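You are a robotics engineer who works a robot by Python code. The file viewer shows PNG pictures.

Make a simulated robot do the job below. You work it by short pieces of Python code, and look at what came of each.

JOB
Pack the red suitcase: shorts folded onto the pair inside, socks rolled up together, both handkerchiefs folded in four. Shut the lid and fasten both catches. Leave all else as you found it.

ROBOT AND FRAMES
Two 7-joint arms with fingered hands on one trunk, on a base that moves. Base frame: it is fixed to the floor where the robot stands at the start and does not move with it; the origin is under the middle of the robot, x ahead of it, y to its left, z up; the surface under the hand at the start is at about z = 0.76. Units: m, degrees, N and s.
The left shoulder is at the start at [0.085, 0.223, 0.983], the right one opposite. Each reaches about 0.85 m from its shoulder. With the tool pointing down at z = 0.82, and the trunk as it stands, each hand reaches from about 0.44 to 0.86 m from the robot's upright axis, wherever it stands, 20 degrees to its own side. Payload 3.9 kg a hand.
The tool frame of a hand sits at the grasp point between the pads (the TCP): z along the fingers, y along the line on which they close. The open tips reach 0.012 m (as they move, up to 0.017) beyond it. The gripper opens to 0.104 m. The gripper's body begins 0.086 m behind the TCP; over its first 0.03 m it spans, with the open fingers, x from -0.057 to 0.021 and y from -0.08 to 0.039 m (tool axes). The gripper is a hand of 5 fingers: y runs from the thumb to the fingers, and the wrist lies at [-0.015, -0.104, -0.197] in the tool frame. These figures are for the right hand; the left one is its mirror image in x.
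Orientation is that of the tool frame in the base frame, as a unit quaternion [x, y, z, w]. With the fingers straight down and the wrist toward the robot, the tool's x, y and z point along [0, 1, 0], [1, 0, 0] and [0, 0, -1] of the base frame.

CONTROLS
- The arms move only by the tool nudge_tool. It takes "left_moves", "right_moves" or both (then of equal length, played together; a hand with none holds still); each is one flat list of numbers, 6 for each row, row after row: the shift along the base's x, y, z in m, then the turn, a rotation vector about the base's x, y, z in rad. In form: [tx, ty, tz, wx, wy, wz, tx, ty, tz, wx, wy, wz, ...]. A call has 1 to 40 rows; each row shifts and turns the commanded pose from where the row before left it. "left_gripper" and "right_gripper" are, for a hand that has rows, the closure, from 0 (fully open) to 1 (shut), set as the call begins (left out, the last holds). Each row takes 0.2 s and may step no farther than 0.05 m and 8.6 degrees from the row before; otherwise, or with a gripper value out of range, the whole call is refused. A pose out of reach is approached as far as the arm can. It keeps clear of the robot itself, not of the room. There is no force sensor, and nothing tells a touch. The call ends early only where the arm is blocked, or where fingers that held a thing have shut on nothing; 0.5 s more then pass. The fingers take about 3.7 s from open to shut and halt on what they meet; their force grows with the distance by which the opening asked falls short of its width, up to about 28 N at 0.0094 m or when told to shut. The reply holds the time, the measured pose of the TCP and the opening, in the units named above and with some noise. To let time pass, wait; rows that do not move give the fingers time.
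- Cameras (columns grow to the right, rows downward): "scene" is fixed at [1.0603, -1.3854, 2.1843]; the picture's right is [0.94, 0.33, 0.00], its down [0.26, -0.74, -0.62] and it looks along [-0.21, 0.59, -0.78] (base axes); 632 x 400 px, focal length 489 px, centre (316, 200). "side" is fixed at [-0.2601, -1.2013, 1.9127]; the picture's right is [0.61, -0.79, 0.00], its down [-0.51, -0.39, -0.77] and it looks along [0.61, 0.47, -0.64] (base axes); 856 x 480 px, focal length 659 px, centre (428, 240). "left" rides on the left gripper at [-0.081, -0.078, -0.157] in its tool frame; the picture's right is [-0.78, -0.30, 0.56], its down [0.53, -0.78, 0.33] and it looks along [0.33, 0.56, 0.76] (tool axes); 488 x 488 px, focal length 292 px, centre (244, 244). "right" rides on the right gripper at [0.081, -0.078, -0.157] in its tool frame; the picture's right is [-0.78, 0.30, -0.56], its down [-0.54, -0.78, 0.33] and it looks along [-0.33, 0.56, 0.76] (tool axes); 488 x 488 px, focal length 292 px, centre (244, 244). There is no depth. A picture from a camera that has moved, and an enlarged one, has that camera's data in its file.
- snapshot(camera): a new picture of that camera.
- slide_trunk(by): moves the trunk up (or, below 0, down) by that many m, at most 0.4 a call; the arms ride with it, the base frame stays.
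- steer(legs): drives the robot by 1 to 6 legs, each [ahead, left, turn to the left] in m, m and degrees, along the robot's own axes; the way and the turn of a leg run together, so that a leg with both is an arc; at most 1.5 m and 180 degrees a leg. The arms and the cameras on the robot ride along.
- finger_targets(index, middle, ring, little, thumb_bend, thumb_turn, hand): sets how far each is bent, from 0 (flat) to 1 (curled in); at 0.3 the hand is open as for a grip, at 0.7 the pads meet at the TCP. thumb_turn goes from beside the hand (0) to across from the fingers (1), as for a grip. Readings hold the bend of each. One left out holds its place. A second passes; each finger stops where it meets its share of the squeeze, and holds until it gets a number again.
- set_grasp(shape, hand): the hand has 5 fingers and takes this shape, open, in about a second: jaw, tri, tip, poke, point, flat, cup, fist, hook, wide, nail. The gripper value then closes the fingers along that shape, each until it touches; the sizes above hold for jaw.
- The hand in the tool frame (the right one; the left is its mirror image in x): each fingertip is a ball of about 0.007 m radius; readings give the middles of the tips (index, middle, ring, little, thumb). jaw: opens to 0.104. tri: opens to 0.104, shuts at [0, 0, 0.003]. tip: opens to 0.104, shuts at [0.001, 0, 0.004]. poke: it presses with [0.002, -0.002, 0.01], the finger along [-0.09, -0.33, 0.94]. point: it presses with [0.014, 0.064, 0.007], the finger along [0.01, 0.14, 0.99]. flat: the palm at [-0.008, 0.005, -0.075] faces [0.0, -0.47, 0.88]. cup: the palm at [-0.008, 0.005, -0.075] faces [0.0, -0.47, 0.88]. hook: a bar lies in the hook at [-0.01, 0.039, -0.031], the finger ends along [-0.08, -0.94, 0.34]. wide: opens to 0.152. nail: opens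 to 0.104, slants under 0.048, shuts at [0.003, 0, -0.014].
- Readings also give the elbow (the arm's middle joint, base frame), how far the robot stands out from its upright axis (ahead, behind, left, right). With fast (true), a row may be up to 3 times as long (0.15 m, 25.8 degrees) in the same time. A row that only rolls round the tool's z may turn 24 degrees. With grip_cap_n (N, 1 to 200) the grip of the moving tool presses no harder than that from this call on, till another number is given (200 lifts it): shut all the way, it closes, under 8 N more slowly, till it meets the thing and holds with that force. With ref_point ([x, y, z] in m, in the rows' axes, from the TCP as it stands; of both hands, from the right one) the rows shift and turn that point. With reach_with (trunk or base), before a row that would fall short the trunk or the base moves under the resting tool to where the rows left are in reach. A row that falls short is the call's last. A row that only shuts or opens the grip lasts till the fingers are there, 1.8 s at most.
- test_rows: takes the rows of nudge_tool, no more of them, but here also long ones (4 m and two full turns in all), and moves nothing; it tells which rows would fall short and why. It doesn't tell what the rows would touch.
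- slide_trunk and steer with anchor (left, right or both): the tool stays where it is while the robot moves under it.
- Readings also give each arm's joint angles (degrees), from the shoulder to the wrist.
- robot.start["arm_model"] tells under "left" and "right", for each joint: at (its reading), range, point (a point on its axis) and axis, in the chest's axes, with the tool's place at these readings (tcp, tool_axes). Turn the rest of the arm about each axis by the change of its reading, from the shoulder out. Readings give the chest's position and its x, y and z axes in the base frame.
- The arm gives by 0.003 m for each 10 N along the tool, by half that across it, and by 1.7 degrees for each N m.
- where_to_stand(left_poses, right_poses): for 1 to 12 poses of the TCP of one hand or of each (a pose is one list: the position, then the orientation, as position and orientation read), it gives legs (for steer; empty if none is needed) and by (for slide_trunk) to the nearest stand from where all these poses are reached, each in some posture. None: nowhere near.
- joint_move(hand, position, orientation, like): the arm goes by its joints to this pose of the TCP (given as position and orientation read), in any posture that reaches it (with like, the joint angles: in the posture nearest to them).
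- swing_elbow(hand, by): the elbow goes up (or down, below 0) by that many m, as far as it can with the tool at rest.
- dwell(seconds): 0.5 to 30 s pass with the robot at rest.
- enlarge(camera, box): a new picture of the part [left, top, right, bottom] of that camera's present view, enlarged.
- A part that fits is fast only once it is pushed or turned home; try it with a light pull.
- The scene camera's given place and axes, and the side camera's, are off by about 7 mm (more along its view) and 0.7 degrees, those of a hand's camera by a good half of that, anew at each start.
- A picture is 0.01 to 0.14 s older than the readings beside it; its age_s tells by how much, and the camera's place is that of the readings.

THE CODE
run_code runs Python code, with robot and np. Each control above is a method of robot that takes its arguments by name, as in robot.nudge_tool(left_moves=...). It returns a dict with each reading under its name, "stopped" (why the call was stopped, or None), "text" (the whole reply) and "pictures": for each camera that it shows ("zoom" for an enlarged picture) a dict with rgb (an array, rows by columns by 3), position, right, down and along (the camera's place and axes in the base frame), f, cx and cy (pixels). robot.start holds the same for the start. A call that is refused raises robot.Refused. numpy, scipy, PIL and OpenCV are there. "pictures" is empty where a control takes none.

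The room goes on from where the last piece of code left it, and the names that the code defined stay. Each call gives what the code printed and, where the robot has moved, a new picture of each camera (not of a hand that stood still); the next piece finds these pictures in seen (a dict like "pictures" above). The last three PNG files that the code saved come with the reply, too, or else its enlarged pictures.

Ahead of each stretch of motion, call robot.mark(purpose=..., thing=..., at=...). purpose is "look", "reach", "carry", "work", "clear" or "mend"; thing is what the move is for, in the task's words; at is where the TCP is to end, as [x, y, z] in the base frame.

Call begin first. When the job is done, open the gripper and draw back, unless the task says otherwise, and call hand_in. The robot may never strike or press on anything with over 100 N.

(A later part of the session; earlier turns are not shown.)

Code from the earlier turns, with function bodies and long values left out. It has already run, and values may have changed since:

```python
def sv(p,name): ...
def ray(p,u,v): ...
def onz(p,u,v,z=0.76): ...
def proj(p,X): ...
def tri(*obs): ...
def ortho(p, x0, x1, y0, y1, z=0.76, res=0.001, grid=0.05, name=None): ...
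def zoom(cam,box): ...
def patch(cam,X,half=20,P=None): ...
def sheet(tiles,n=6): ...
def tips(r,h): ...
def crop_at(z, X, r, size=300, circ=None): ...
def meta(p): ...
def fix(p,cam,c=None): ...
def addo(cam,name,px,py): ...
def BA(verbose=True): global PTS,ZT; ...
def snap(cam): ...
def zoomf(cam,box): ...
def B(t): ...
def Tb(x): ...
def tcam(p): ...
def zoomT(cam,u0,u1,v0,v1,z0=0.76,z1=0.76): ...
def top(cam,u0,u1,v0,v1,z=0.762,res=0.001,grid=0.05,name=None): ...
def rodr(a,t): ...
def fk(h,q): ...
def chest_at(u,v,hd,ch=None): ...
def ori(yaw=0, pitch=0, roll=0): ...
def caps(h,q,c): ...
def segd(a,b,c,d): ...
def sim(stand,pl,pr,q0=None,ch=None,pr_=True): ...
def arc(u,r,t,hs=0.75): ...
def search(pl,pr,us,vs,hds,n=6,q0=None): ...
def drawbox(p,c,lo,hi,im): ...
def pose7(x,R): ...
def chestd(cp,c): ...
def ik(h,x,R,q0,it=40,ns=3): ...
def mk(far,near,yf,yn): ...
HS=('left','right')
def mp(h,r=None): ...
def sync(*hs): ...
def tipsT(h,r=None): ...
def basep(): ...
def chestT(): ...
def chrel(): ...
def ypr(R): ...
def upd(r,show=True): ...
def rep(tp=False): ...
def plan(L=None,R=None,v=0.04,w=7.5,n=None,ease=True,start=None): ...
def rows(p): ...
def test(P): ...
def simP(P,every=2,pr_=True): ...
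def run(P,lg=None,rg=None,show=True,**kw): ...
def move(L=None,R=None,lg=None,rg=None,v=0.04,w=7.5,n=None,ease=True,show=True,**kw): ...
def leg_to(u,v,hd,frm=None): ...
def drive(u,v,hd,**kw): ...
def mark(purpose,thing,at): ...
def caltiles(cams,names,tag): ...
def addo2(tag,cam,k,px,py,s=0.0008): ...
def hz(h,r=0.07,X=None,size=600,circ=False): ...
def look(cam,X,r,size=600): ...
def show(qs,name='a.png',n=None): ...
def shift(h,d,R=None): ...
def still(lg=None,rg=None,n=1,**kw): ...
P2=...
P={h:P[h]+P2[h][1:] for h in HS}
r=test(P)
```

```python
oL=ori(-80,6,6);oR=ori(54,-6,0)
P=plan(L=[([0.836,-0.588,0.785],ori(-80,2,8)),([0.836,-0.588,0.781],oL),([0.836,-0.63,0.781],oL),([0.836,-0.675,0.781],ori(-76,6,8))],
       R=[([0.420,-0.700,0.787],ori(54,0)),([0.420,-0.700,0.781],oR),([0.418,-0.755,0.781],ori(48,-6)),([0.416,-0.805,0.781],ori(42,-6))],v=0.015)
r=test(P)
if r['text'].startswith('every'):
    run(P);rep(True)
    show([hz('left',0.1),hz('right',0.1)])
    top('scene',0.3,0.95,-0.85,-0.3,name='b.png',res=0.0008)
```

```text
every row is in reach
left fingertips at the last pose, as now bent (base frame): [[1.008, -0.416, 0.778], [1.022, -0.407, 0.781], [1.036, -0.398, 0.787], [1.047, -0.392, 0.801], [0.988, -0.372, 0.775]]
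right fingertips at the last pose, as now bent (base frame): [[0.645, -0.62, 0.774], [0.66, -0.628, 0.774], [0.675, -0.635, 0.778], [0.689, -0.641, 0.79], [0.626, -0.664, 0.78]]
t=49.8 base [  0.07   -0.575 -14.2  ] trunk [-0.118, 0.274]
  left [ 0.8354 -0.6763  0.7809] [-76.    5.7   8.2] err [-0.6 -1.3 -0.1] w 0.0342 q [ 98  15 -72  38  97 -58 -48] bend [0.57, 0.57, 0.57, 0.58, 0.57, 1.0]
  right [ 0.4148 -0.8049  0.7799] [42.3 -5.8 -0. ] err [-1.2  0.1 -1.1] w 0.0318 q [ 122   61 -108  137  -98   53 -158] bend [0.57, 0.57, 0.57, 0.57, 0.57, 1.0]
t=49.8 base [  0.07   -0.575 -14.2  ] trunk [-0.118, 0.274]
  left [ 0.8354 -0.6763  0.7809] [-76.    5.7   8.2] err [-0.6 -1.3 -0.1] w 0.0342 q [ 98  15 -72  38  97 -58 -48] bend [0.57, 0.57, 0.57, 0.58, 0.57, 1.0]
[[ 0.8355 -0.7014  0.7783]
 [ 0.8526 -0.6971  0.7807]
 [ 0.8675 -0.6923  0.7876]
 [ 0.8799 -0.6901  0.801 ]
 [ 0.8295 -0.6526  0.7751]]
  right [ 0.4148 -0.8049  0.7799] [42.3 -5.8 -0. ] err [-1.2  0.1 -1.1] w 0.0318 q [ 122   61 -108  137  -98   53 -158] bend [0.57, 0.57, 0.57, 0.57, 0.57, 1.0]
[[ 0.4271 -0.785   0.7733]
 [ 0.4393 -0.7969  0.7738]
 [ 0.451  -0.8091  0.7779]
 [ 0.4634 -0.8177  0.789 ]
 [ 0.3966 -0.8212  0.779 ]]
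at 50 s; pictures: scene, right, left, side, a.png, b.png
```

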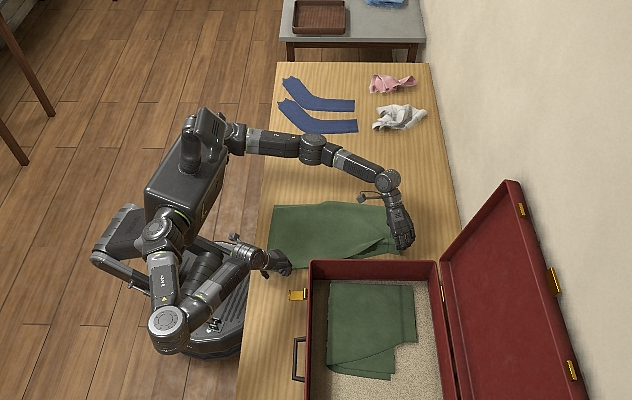

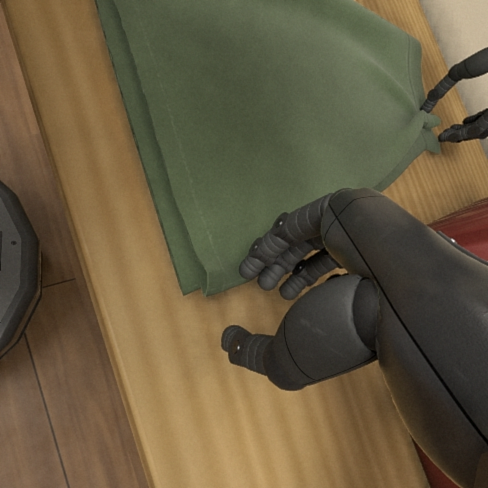

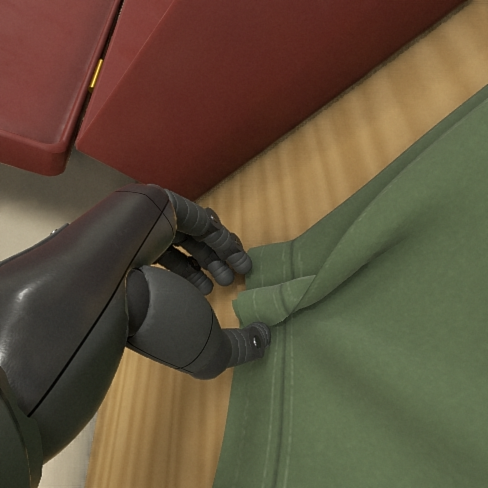

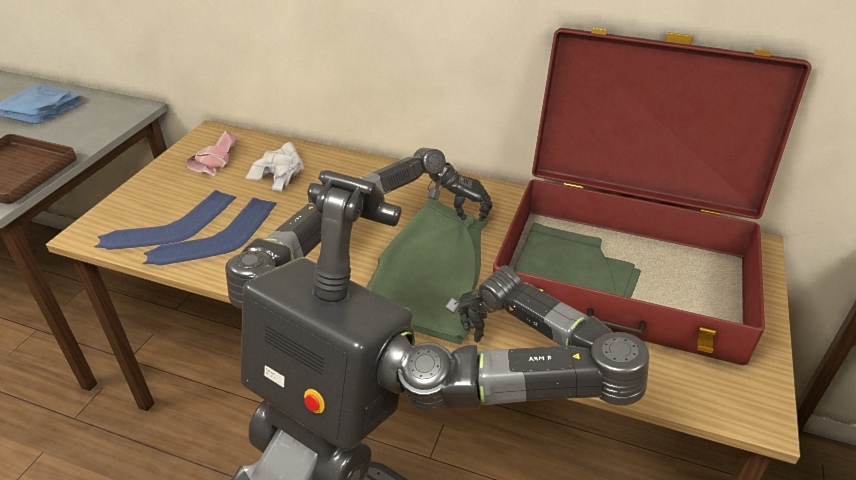

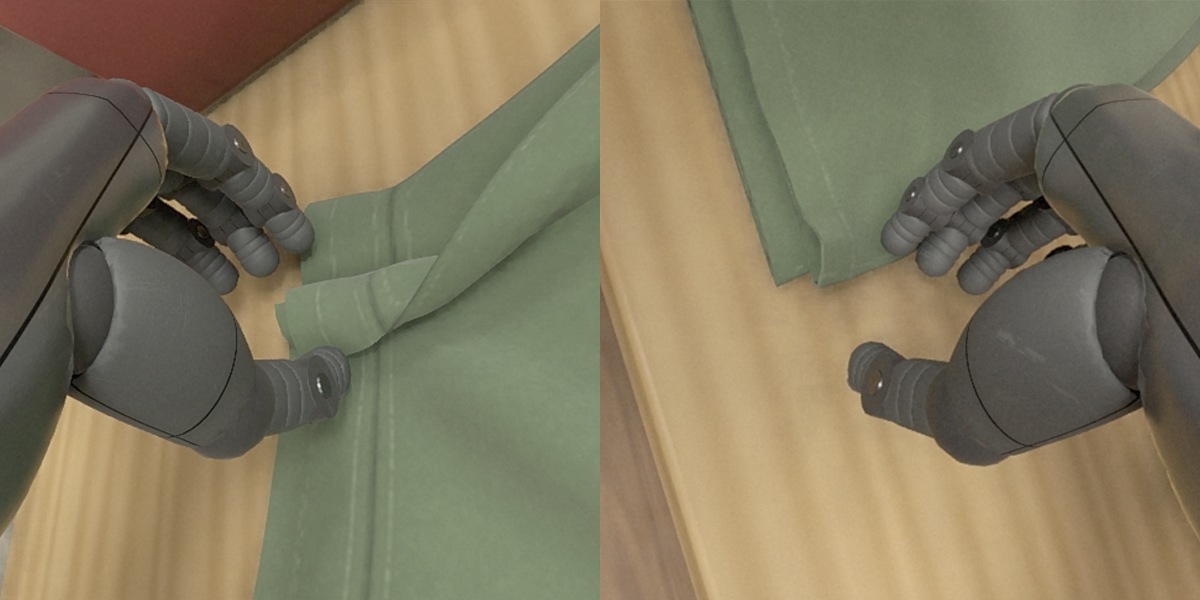

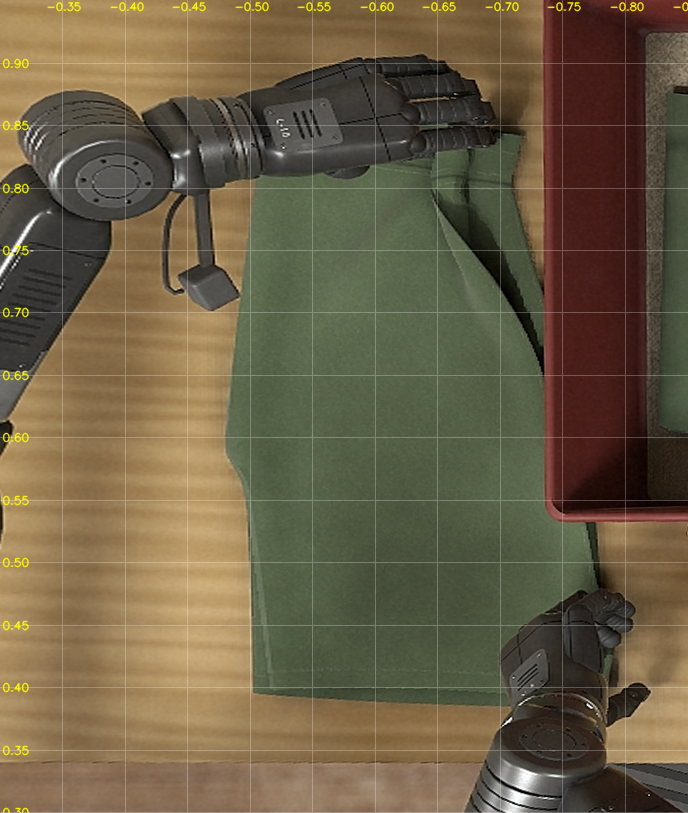

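```python
rep()
mark('work','shorts',[0.835,-0.712,0.795])
P=plan(L=[([0.836,-0.680,0.7855],ori(-76,6,8)),([0.836,-0.712,0.792],ori(-74,6,8))],R=[([0.416,-0.805,0.79],ori(42,-6)),([0.418,-0.80,0.81],ori(38,-4))],v=0.012)
run(P,show=False)
mark('reach','shorts',[0.62,-0.51,0.78])
P=plan(L=[([0.82,-0.70,0.84],ori(-68,4,6)),([0.72,-0.56,0.89],ori(-42,0,0)),([0.63,-0.50,0.86],ori(-20,0,0))],R=[([0.43,-0.79,0.86],ori(32,0)),([0.50,-0.75,0.91],ori(18,0)),([0.59,-0.725,0.87],ori(4,0))])
r=test(P);print(simP(P,pr_=False))
if r['text'].startswith('every'):
    run(P,0.42,0.42)
    top('scene',0.3,0.95,-0.85,-0.3,name='b.png',res=0.0008)
    show([ortho(tcam(snap(h)),0.35,0.9,-0.85,-0.4,z=0.766) for h in HS])
```

```text
t=49.8 base [  0.07   -0.575 -14.2  ] trunk [-0.118, 0.274]
  left [ 0.8354 -0.6763  0.7809] [-76.    5.7   8.2] err [-0.6 -1.3 -0.1] w 0.0342 q [ 98  15 -72  38  97 -58 -48] bend [0.57, 0.57, 0.57, 0.58, 0.57, 1.0]
  right [ 0.4148 -0.8049  0.7799] [42.3 -5.8 -0. ] err [-1.2  0.1 -1.1] w 0.0318 q [ 122   61 -108  137  -98   53 -158] bend [0.57, 0.57, 0.57, 0.57, 0.57, 1.0]
every row is in reach
left fingertips at the last pose, as now bent (base frame): [[0.775, -0.295, 0.856], [0.776, -0.278, 0.856], [0.776, -0.261, 0.86], [0.779, -0.247, 0.872], [0.727, -0.287, 0.857]]
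right fingertips at the last pose, as now bent (base frame): [[0.799, -0.5, 0.865], [0.807, -0.516, 0.865], [0.813, -0.531, 0.869], [0.82, -0.545, 0.881], [0.758, -0.523, 0.866]]
[np.float64(1.695762275590279e-06), np.float64(0.047173042328593345), np.float64(0.09699574879484726)]
t=55.1 base [  0.07   -0.575 -14.2  ] trunk [-0.118, 0.274]
  left [ 0.6298 -0.5003  0.8595] [-20.1   0.2   0. ] err [-0.2 -0.3 -0.5] w 0.0603 q [116  59 -87 122  69 -77  60] bend [0.47, 0.47, 0.47, 0.47, 0.47, 1.0]
  right [ 0.5892 -0.7252  0.8696] [ 4.3  0.  -0.4] err [-0.8 -0.2 -0.4] w 0.0582 q [ 130   27 -104  109 -104   65 -110] bend [0.47, 0.47, 0.47, 0.47, 0.5, 1.0]
at 55 s; pictures: scene, right, left, side, b.png, a.png
```

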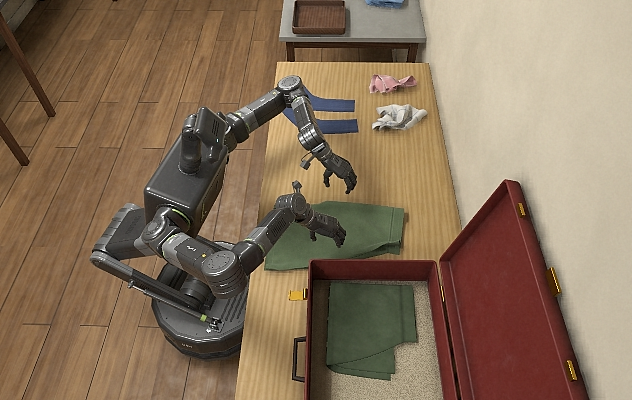

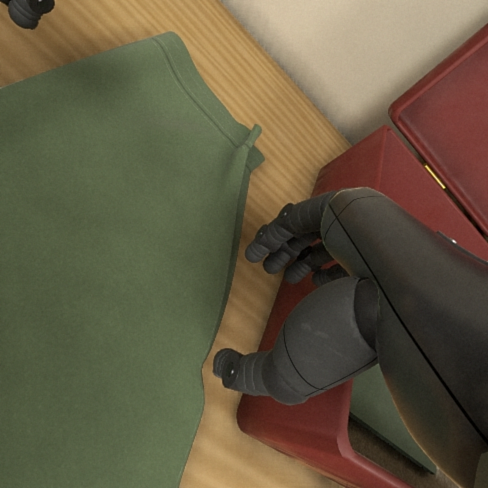

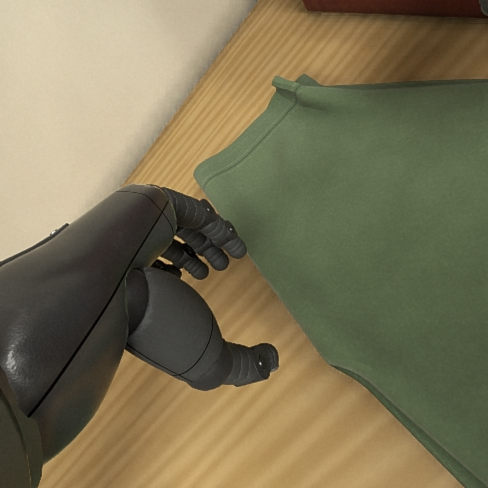

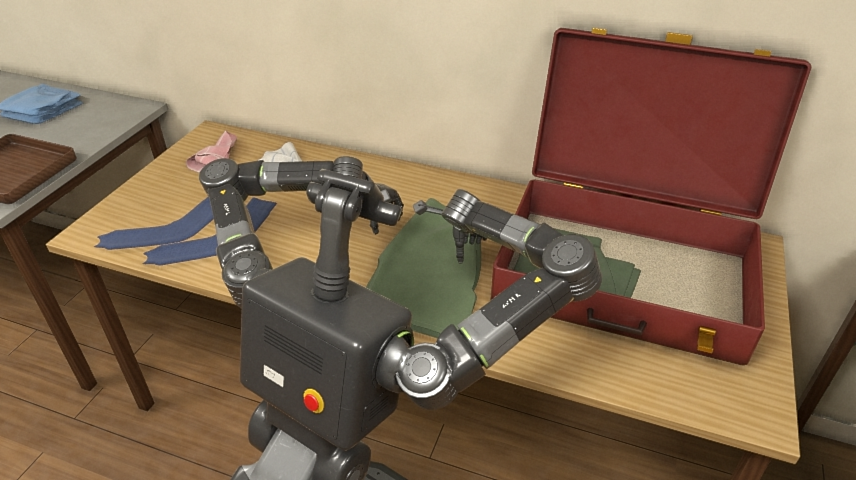

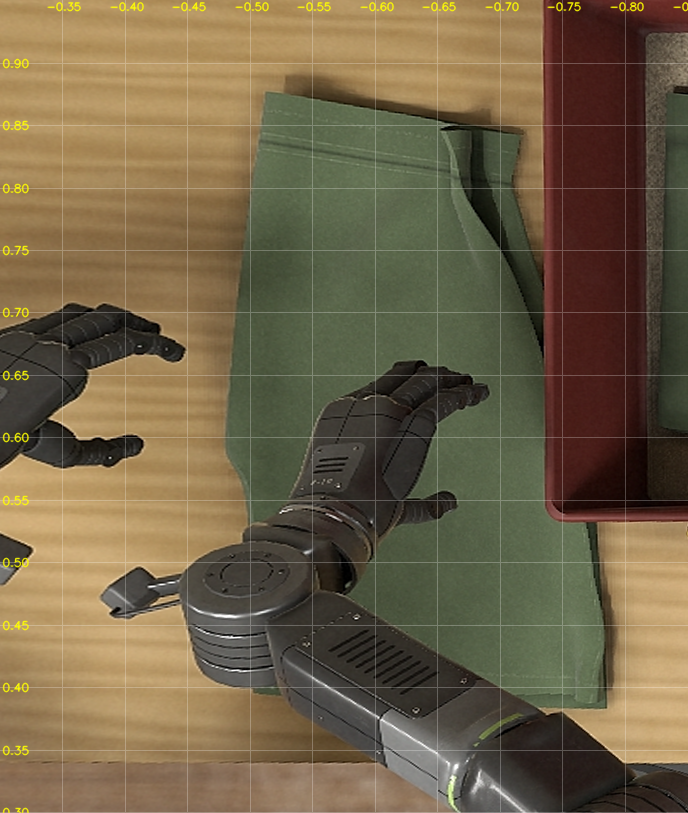

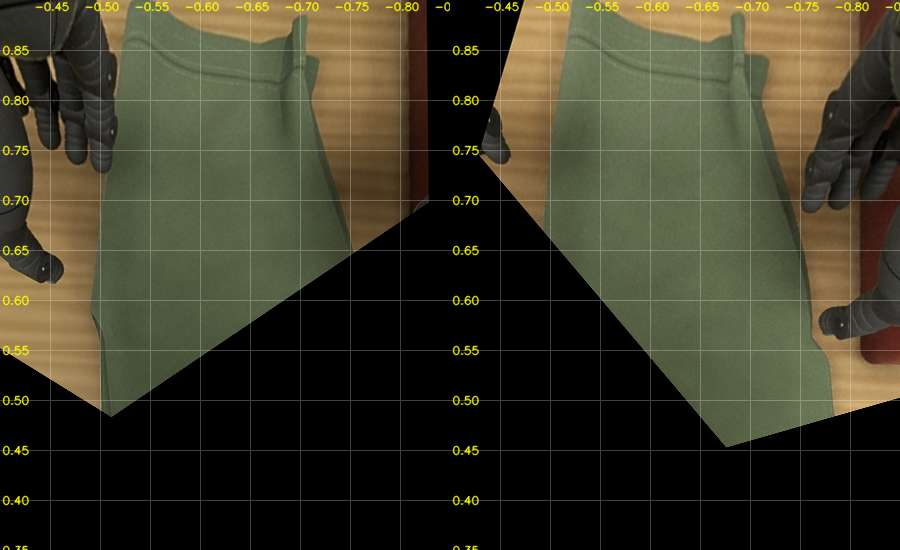

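```python
oL=ori(-16,0,-1);oR=ori(4,0,1)
P=plan(L=[([0.634,-0.515,0.805],oL),([0.634,-0.516,0.785],oL),([0.634,-0.516,0.7725],oL)],R=[([0.613,-0.728,0.805],oR),([0.613,-0.728,0.785],oR),([0.613,-0.728,0.7725],oR)],v=0.02)
r=test(P);print(simP(P,pr_=False))
if r['text'].startswith('every'):
    run(P);rep(True)
    q=[hz('left',0.07),hz('right',0.07)]
    still(1,1);rep(True)
    show(q+[hz('left',0.07),hz('right',0.07)],n=2)
```

```text
every row is in reach
left fingertips at the last pose, as now bent (base frame): [[0.797, -0.307, 0.768], [0.796, -0.29, 0.768], [0.797, -0.273, 0.772], [0.798, -0.258, 0.784], [0.722, -0.303, 0.769]]
right fingertips at the last pose, as now bent (base frame): [[0.835, -0.491, 0.768], [0.841, -0.507, 0.768], [0.849, -0.522, 0.771], [0.856, -0.536, 0.783], [0.768, -0.524, 0.769]]
[np.float64(6.095293379259814e-14), np.float64(0.030014550409681925), np.float64(0.20190217649197162)]
t=57.0 base [  0.07   -0.575 -14.2  ] trunk [-0.118, 0.274]
  left [ 0.6334 -0.5163  0.7755] [-15.9   0.1  -1. ] err [-0.6 -0.3  3. ] w 0.06 q [106  56 -93 122  55 -72  71] bend [0.47, 0.47, 0.47, 0.47, 0.47, 1.0]
  right [ 0.6127 -0.7281  0.7749] [3.8 0.2 0.5] err [-0.3 -0.1  2.4] w 0.0582 q [ 120   25 -110  106 -118   58 -105] bend [0.47, 0.47, 0.47, 0.47, 0.49, 1.0]
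t=57.0 base [  0.07   -0.575 -14.2  ] trunk [-0.118, 0.274]
  left [ 0.6334 -0.5163  0.7755] [-15.9   0.1  -1. ] err [-0.6 -0.3  3. ] w 0.06 q [106  56 -93 122  55 -72  71] bend [0.47, 0.47, 0.47, 0.47, 0.47, 1.0]
[[ 0.6677 -0.5321  0.772 ]
 [ 0.6716 -0.5159  0.771 ]
 [ 0.6774 -0.4999  0.7748]
 [ 0.6841 -0.4864  0.7876]
 [ 0.5966 -0.505   0.7723]]
  right [ 0.6127 -0.7281  0.7749] [3.8 0.2 0.5] err [-0.3 -0.1  2.4] w 0.0582 q [ 120   25 -110  106 -118   58 -105] bend [0.47, 0.47, 0.47, 0.47, 0.49, 1.0]
[[ 0.6488 -0.7197  0.7714]
 [ 0.6505 -0.7368  0.7709]
 [ 0.6524 -0.7536  0.7745]
 [ 0.6552 -0.7692  0.7868]
 [ 0.5748 -0.7311  0.7722]]
t=60.6 base [  0.07   -0.575 -14.2  ] trunk [-0.118, 0.274]
  left [ 0.6336 -0.5183  0.7769] [-16.    0.4  -1.1] err [-0.4 -2.3  4.4] w 0.0 q [106  56 -93 122  55 -72  71] bend [0.7, 0.71, 0.72, 0.72, 0.63, 1.0]
  right [ 0.6121 -0.7272  0.7762] [4.  0.3 0.8] err [-0.9  0.8  3.7] w 0.0 q [ 120   25 -110  106 -118   58 -105] bend [0.7, 0.71, 0.72, 0.72, 0.64, 1.0]
t=60.6 base [  0.07   -0.575 -14.2  ] trunk [-0.118, 0.274]
  left [ 0.6336 -0.5183  0.7769] [-16.    0.4  -1.1] err [-0.4 -2.3  4.4] w 0.0 q [106  56 -93 122  55 -72  71] bend [0.7, 0.71, 0.72, 0.72, 0.63, 1.0]
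[[ 0.6331 -0.5244  0.7731]
 [ 0.6412 -0.506   0.7722]
 [ 0.6423 -0.4916  0.775 ]
 [ 0.6458 -0.4778  0.788 ]
 [ 0.6186 -0.5152  0.7736]]
  right [ 0.6121 -0.7272  0.7762] [4.  0.3 0.8] err [-0.9  0.8  3.7] w 0.0 q [ 120   25 -110  106 -118   58 -105] bend [0.7, 0.71, 0.72, 0.72, 0.64, 1.0]
[[ 0.6148 -0.7199  0.7715]
 [ 0.6153 -0.7394  0.7714]
 [ 0.6138 -0.7547  0.7756]
 [ 0.6165 -0.7699  0.7876]
 [ 0.5964 -0.7273  0.773 ]]
at 61 s; pictures: scene, right, left, side, a.png
```

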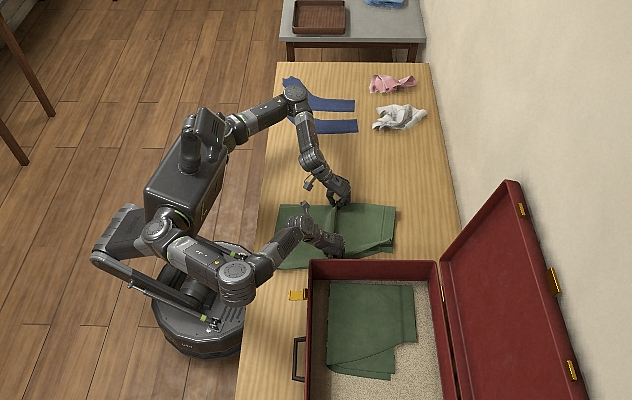

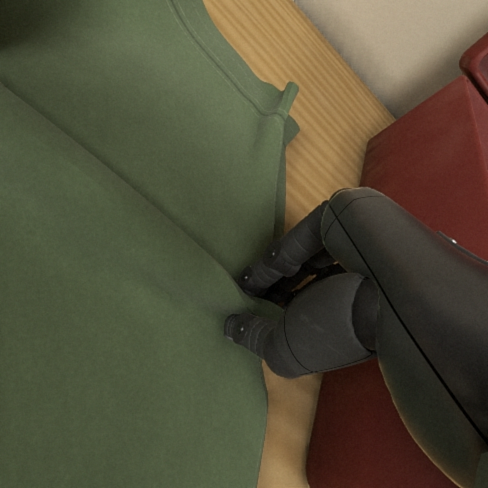

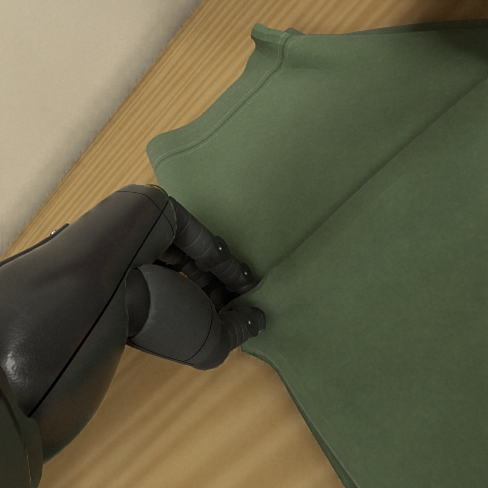

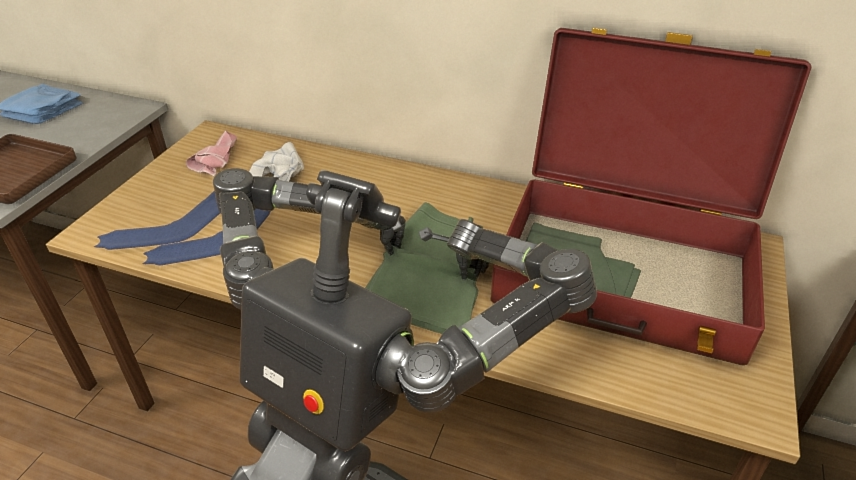

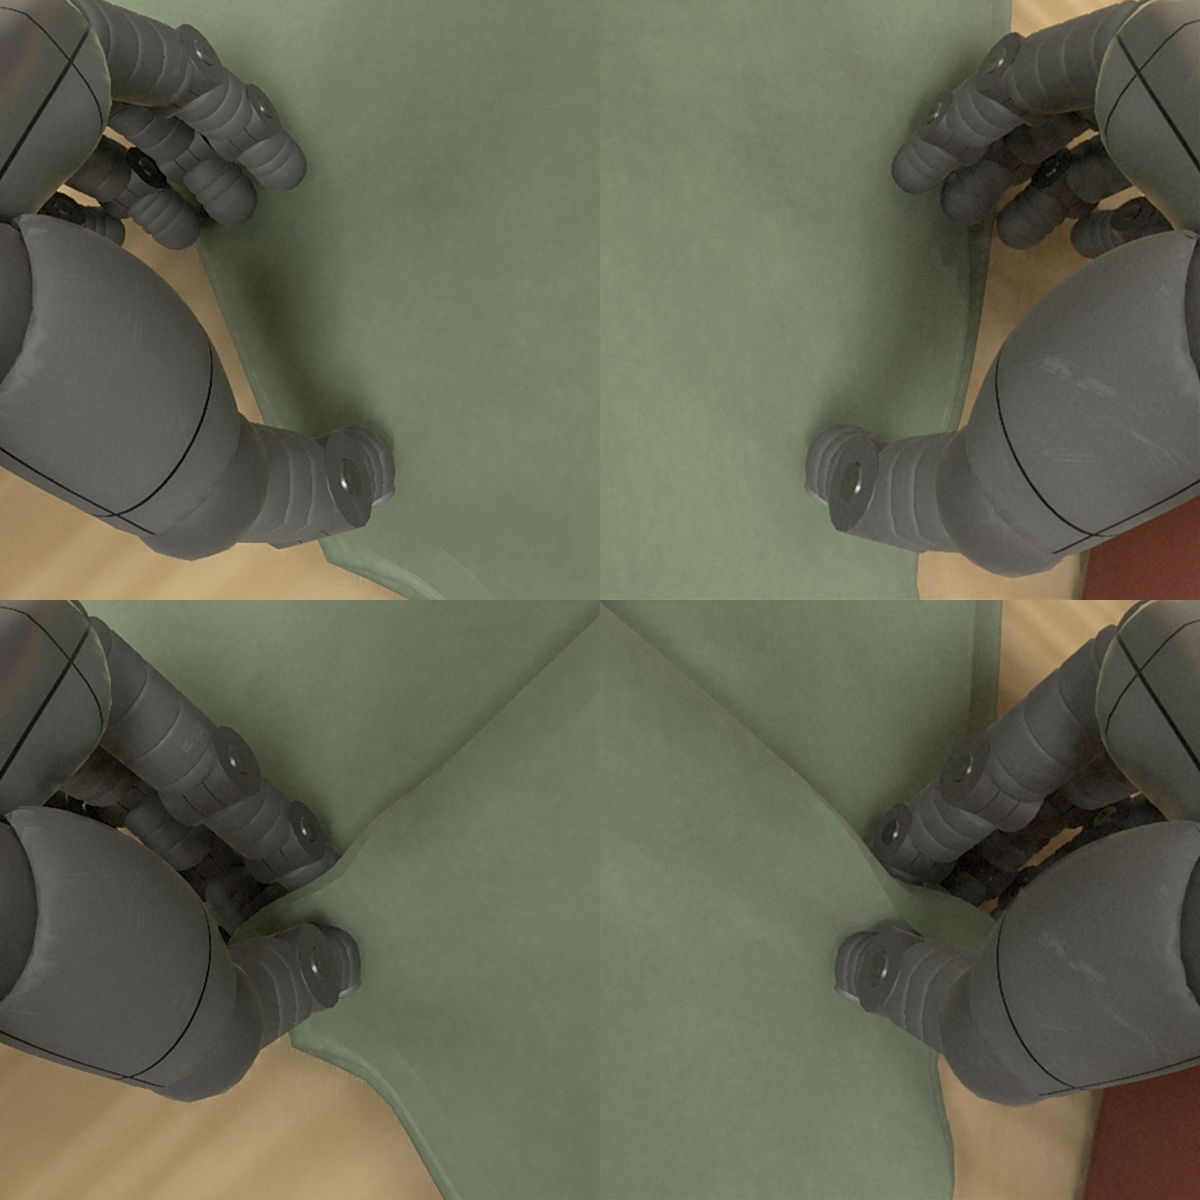

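```python
mark('carry','shorts',[0.62,-0.875,0.80])
move(L=[([0.634,-0.516,0.88],oL)],R=[([0.613,-0.728,0.88],oR)],v=0.02)
show([look('side',[0.62,-0.62,0.82],0.25),look('scene',[0.62,-0.62,0.82],0.25)])
```

```text
t=62.5 base [  0.07   -0.575 -14.2  ] trunk [-0.118, 0.274]
  left [ 0.6336 -0.5161  0.8804] [-16.    0.1  -1. ] err [-0.4 -0.1  0.4] w 0.0 q [117  55 -86 120  70 -82  65] bend [0.7, 0.7, 0.72, 0.72, 0.65, 1.0]
  right [ 0.6125 -0.7285  0.8797] [ 3.8 -0.   0.7] err [-0.5 -0.5 -0.3] w 0.0 q [ 130   26 -104  103 -102   64 -115] bend [0.7, 0.71, 0.72, 0.72, 0.65, 1.0]
at 63 s; pictures: scene, right, left, side, a.png
```

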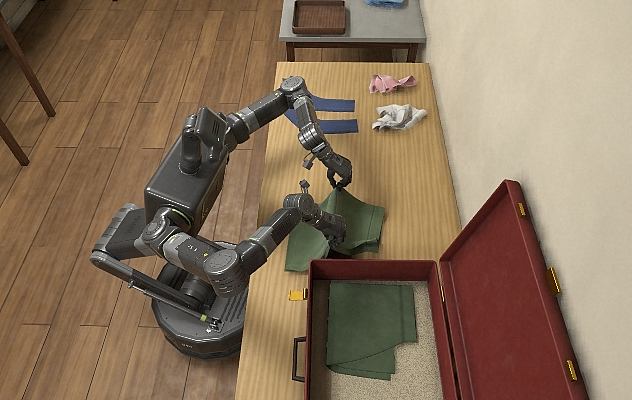

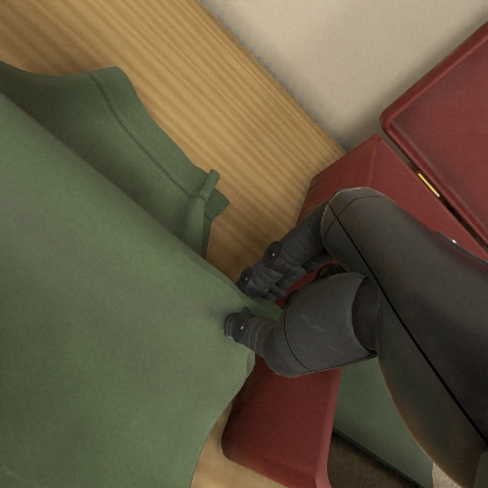

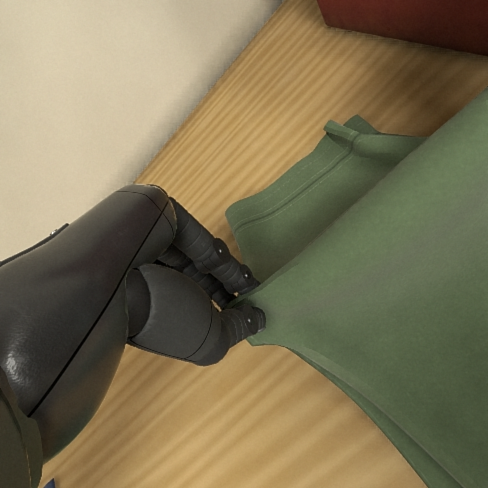

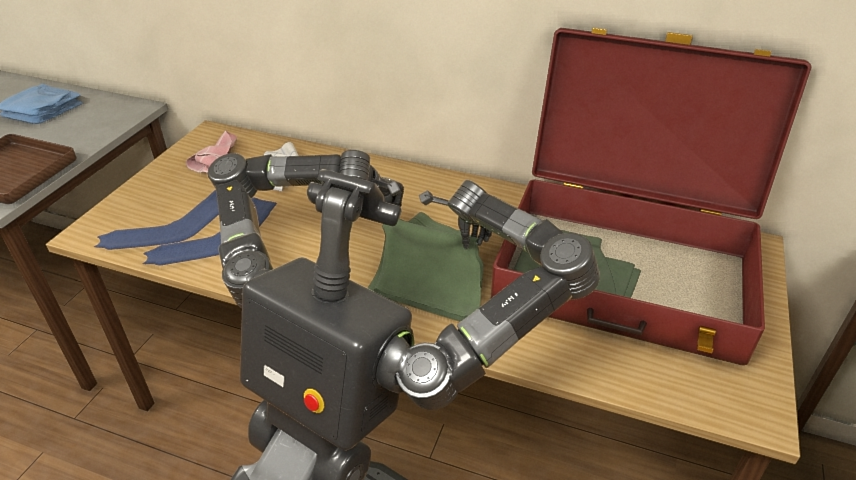

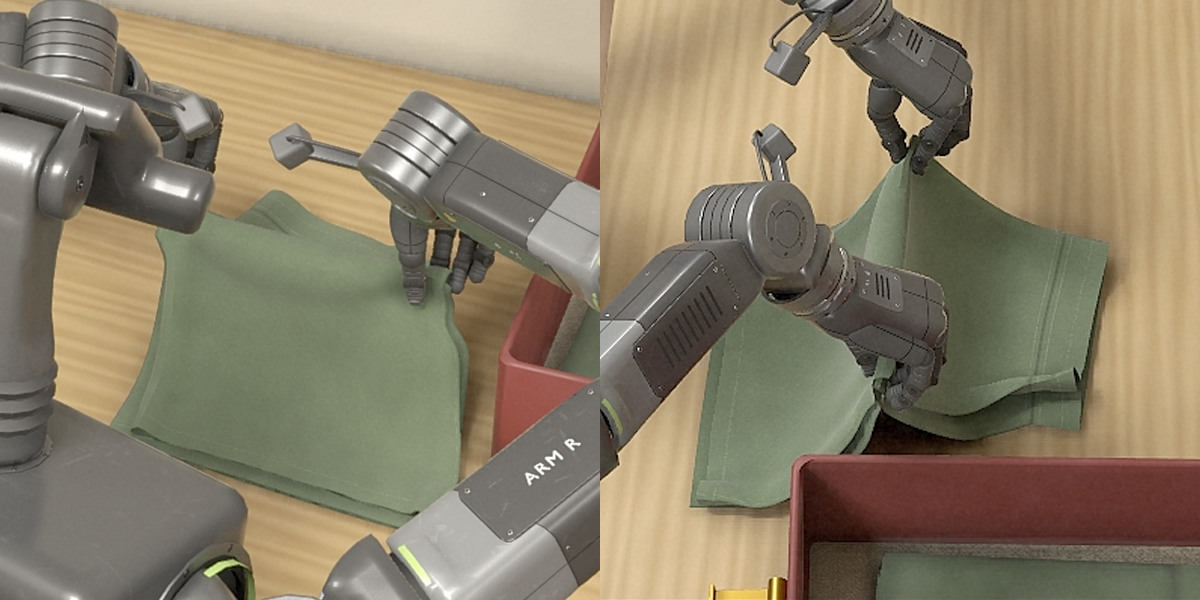

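```python
P=plan(L=[([0.635,-0.516,1.03],ori(-17,6,-1)),([0.66,-0.52,1.14],ori(-20,15,-1))],R=[([0.612,-0.728,1.03],ori(3,6,1)),([0.622,-0.73,1.14],ori(0,15,1))],v=0.03)
r=test(P);print(simP(P,pr_=False))
if r['text'].startswith('every'):
    run(P)
    show([look('side',[0.63,-0.62,1.0],0.22),look('scene',[0.63,-0.62,1.0],0.22)])
```

```text
every row is in reach
left fingertips at the last pose, as now bent (base frame): [[0.788, -0.304, 1.136], [0.79, -0.284, 1.135], [0.787, -0.27, 1.138], [0.785, -0.256, 1.151], [0.772, -0.297, 1.133]]
right fingertips at the last pose, as now bent (base frame): [[0.814, -0.501, 1.136], [0.819, -0.517, 1.135], [0.821, -0.536, 1.139], [0.824, -0.551, 1.151], [0.798, -0.513, 1.132]]
[np.float64(1.4462791656943062e-09), np.float64(0.030014550409681342), np.float64(0.1315497798196784)]
t=65.0 base [  0.07   -0.575 -14.2  ] trunk [-0.118, 0.274]
  left [ 0.6604 -0.52    1.1395] [-19.9  15.   -0.6] err [ 0.4  0.  -0.5] w 0.0 q [138  45 -73  96  80 -91  45] bend [0.7, 0.7, 0.72, 0.72, 0.66, 1.0]
  right [ 0.6222 -0.7302  1.1391] [-0.1 15.2  0.7] err [ 0.2 -0.2 -0.9] w 0.0 q [ 149   22  -91   85  -91   75 -126] bend [0.69, 0.7, 0.72, 0.72, 0.65, 1.0]
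at 65 s; pictures: scene, right, left, side, a.png
```

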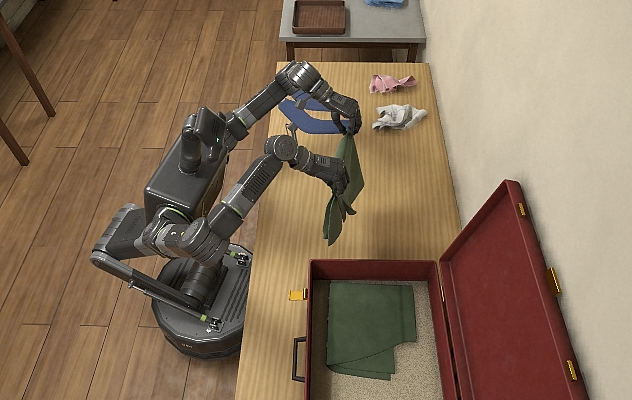

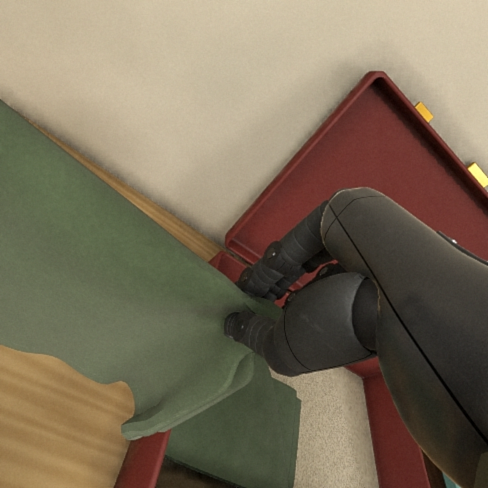

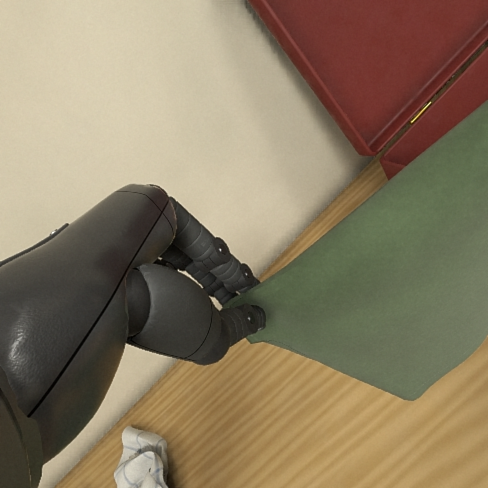

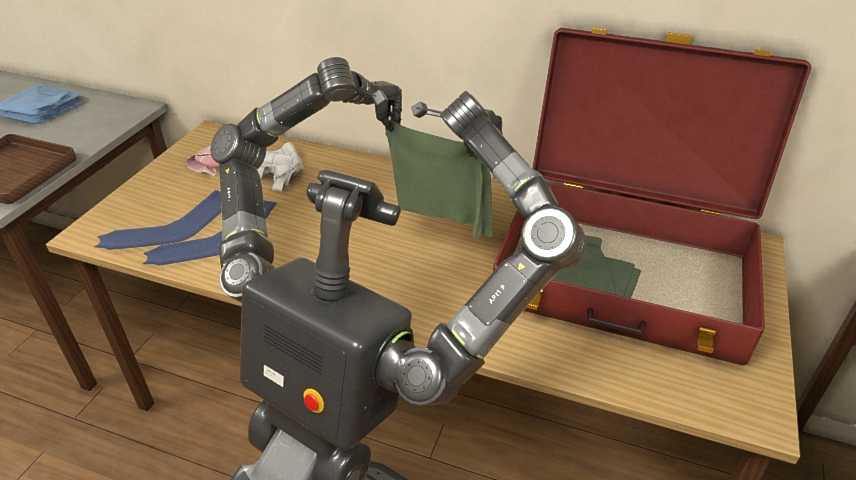

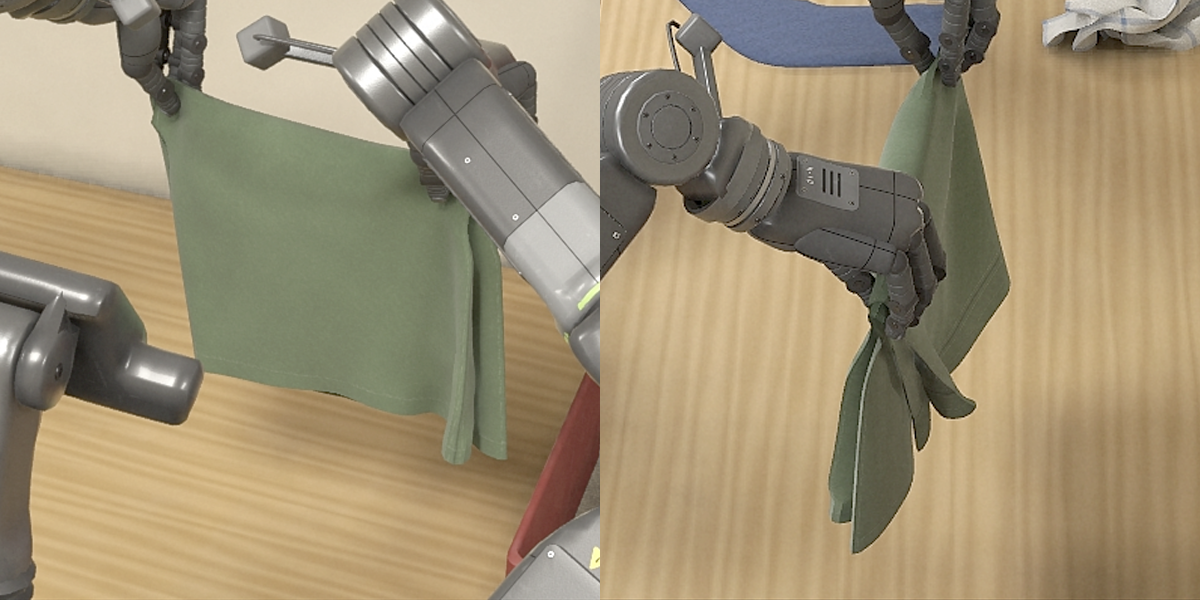

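```python
qa,qb=look('side',[0.63,-0.62,1.0],0.22),look('scene',[0.63,-0.62,1.0],0.22)
print(tri((qa,506,459),(qb,253,552)))
drive(0.12,-1.0,-4)
q=[look('side',[0.69,-0.95,0.98],0.28),look('scene',[0.69,-0.95,0.98],0.28)];show(q)
```

```text
(array([ 0.5977, -0.7905,  0.9224]), [0.00032367967132968136, 0.00032367967132963327])
t=71.2 base [ 0.123 -0.997 -3.8  ] trunk [-0.118, 0.273]
  left [ 0.6929 -0.8399  1.1393] [-9.4 15.  -0.8] err [0. 0. 0.] w 0.0 q [138  45 -73  96  80 -91  46] bend [0.7, 0.7, 0.72, 0.72, 0.66, 1.0]
  right [ 0.694  -1.0531  1.1385] [10.4 15.   0.7] err [0. 0. 0.] w 0.0 q [ 149   22  -91   85  -91   75 -126] bend [0.69, 0.7, 0.72, 0.72, 0.65, 1.0]
at 71 s; pictures: scene, right, left, side, a.png
```

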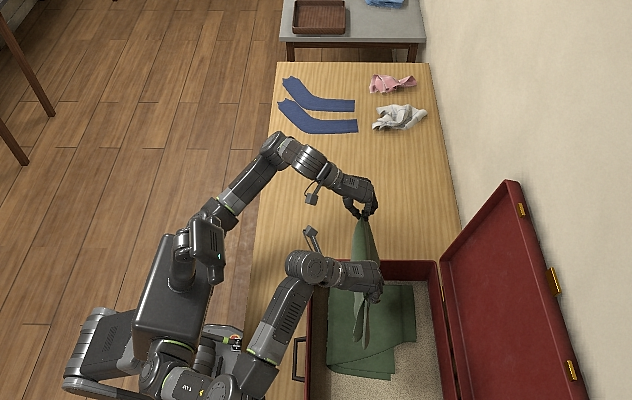

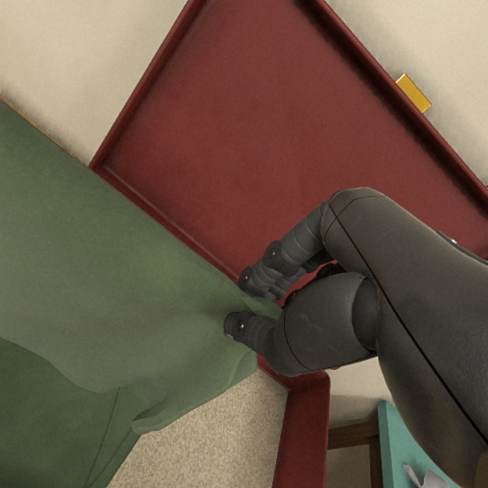

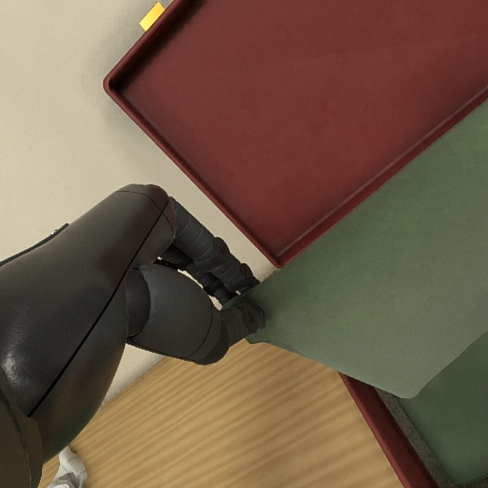

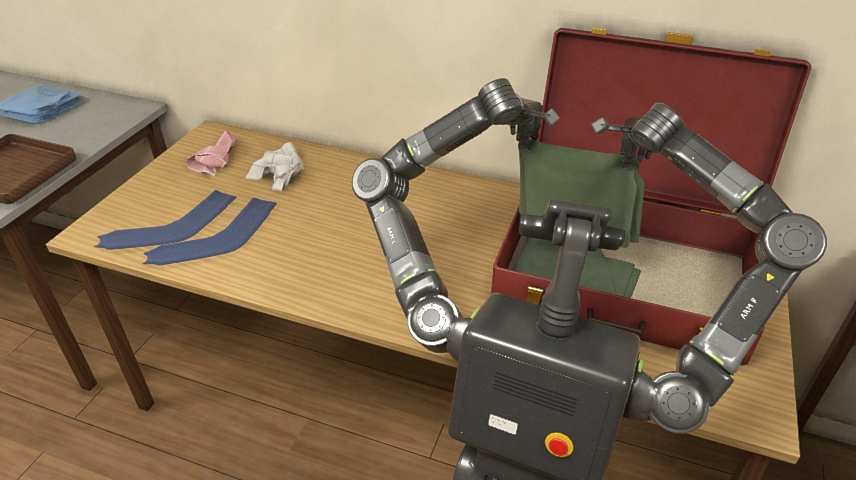

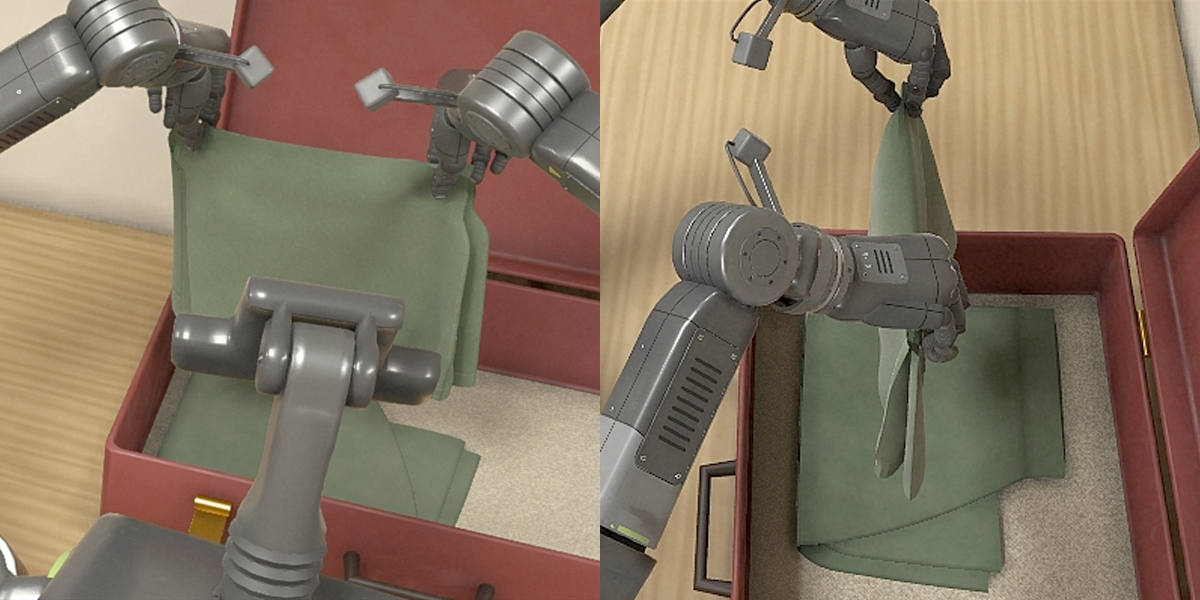

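```python
vL,vR=-0.884,-1.097
def two(u,z,p,r=4): return ([u,vL,z],ori(-10,p,r)),([u,vR,z],ori(10,p,r+1))
W=[two(0.80,1.12,17,2),two(0.868,1.06,18),two(0.872,1.015,18),two(0.85,0.99,17),two(0.805,0.955,14)]
P=plan(L=[w[0] for w in W],R=[w[1] for w in W],v=0.02)
W2=[two(0.73,0.878,9),two(0.652,0.80,4)]
P2=plan(L=[w[0] for w in W2],R=[w[1] for w in W2],v=0.02,start={h:P[h][-1] for h in HS})
r=test({h:P[h]+P2[h][1:] for h in HS});print(simP(P,pr_=False))
if r['text'].startswith('every'):
    run(P)
    show([look('side',[0.8,-0.98,0.85],0.25),look('scene',[0.8,-0.98,0.85],0.25)])
```

```text
every row is in reach
left fingertips at the last pose, as now bent (base frame): [[0.891, -0.653, 0.796], [0.89, -0.634, 0.795], [0.883, -0.619, 0.801], [0.882, -0.606, 0.815], [0.874, -0.65, 0.796]]
right fingertips at the last pose, as now bent (base frame): [[0.951, -0.842, 0.797], [0.959, -0.857, 0.794], [0.964, -0.875, 0.798], [0.973, -0.888, 0.808], [0.937, -0.855, 0.796]]
[np.float64(8.102762018832834e-12), np.float64(0.04091299499579369), np.float64(0.14060851901825522)]
t=78.7 base [ 0.123 -0.997 -3.8  ] trunk [-0.118, 0.273]
  left [ 0.8049 -0.8842  0.9549] [-10.2  13.9   4.1] err [-0.1 -0.2 -0.1] w 0.0 q [119  39 -85  94  60 -73  51] bend [0.7, 0.7, 0.72, 0.72, 0.66, 1.0]
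  right [ 0.8045 -1.0967  0.9549] [ 9.8 14.3  4.8] err [-0.5  0.3 -0.1] w 0.0 q [ 128   28  -99   86 -107   54 -125] bend [0.69, 0.7, 0.72, 0.72, 0.65, 1.0]
at 79 s; pictures: scene, right, left, side, a.png
```

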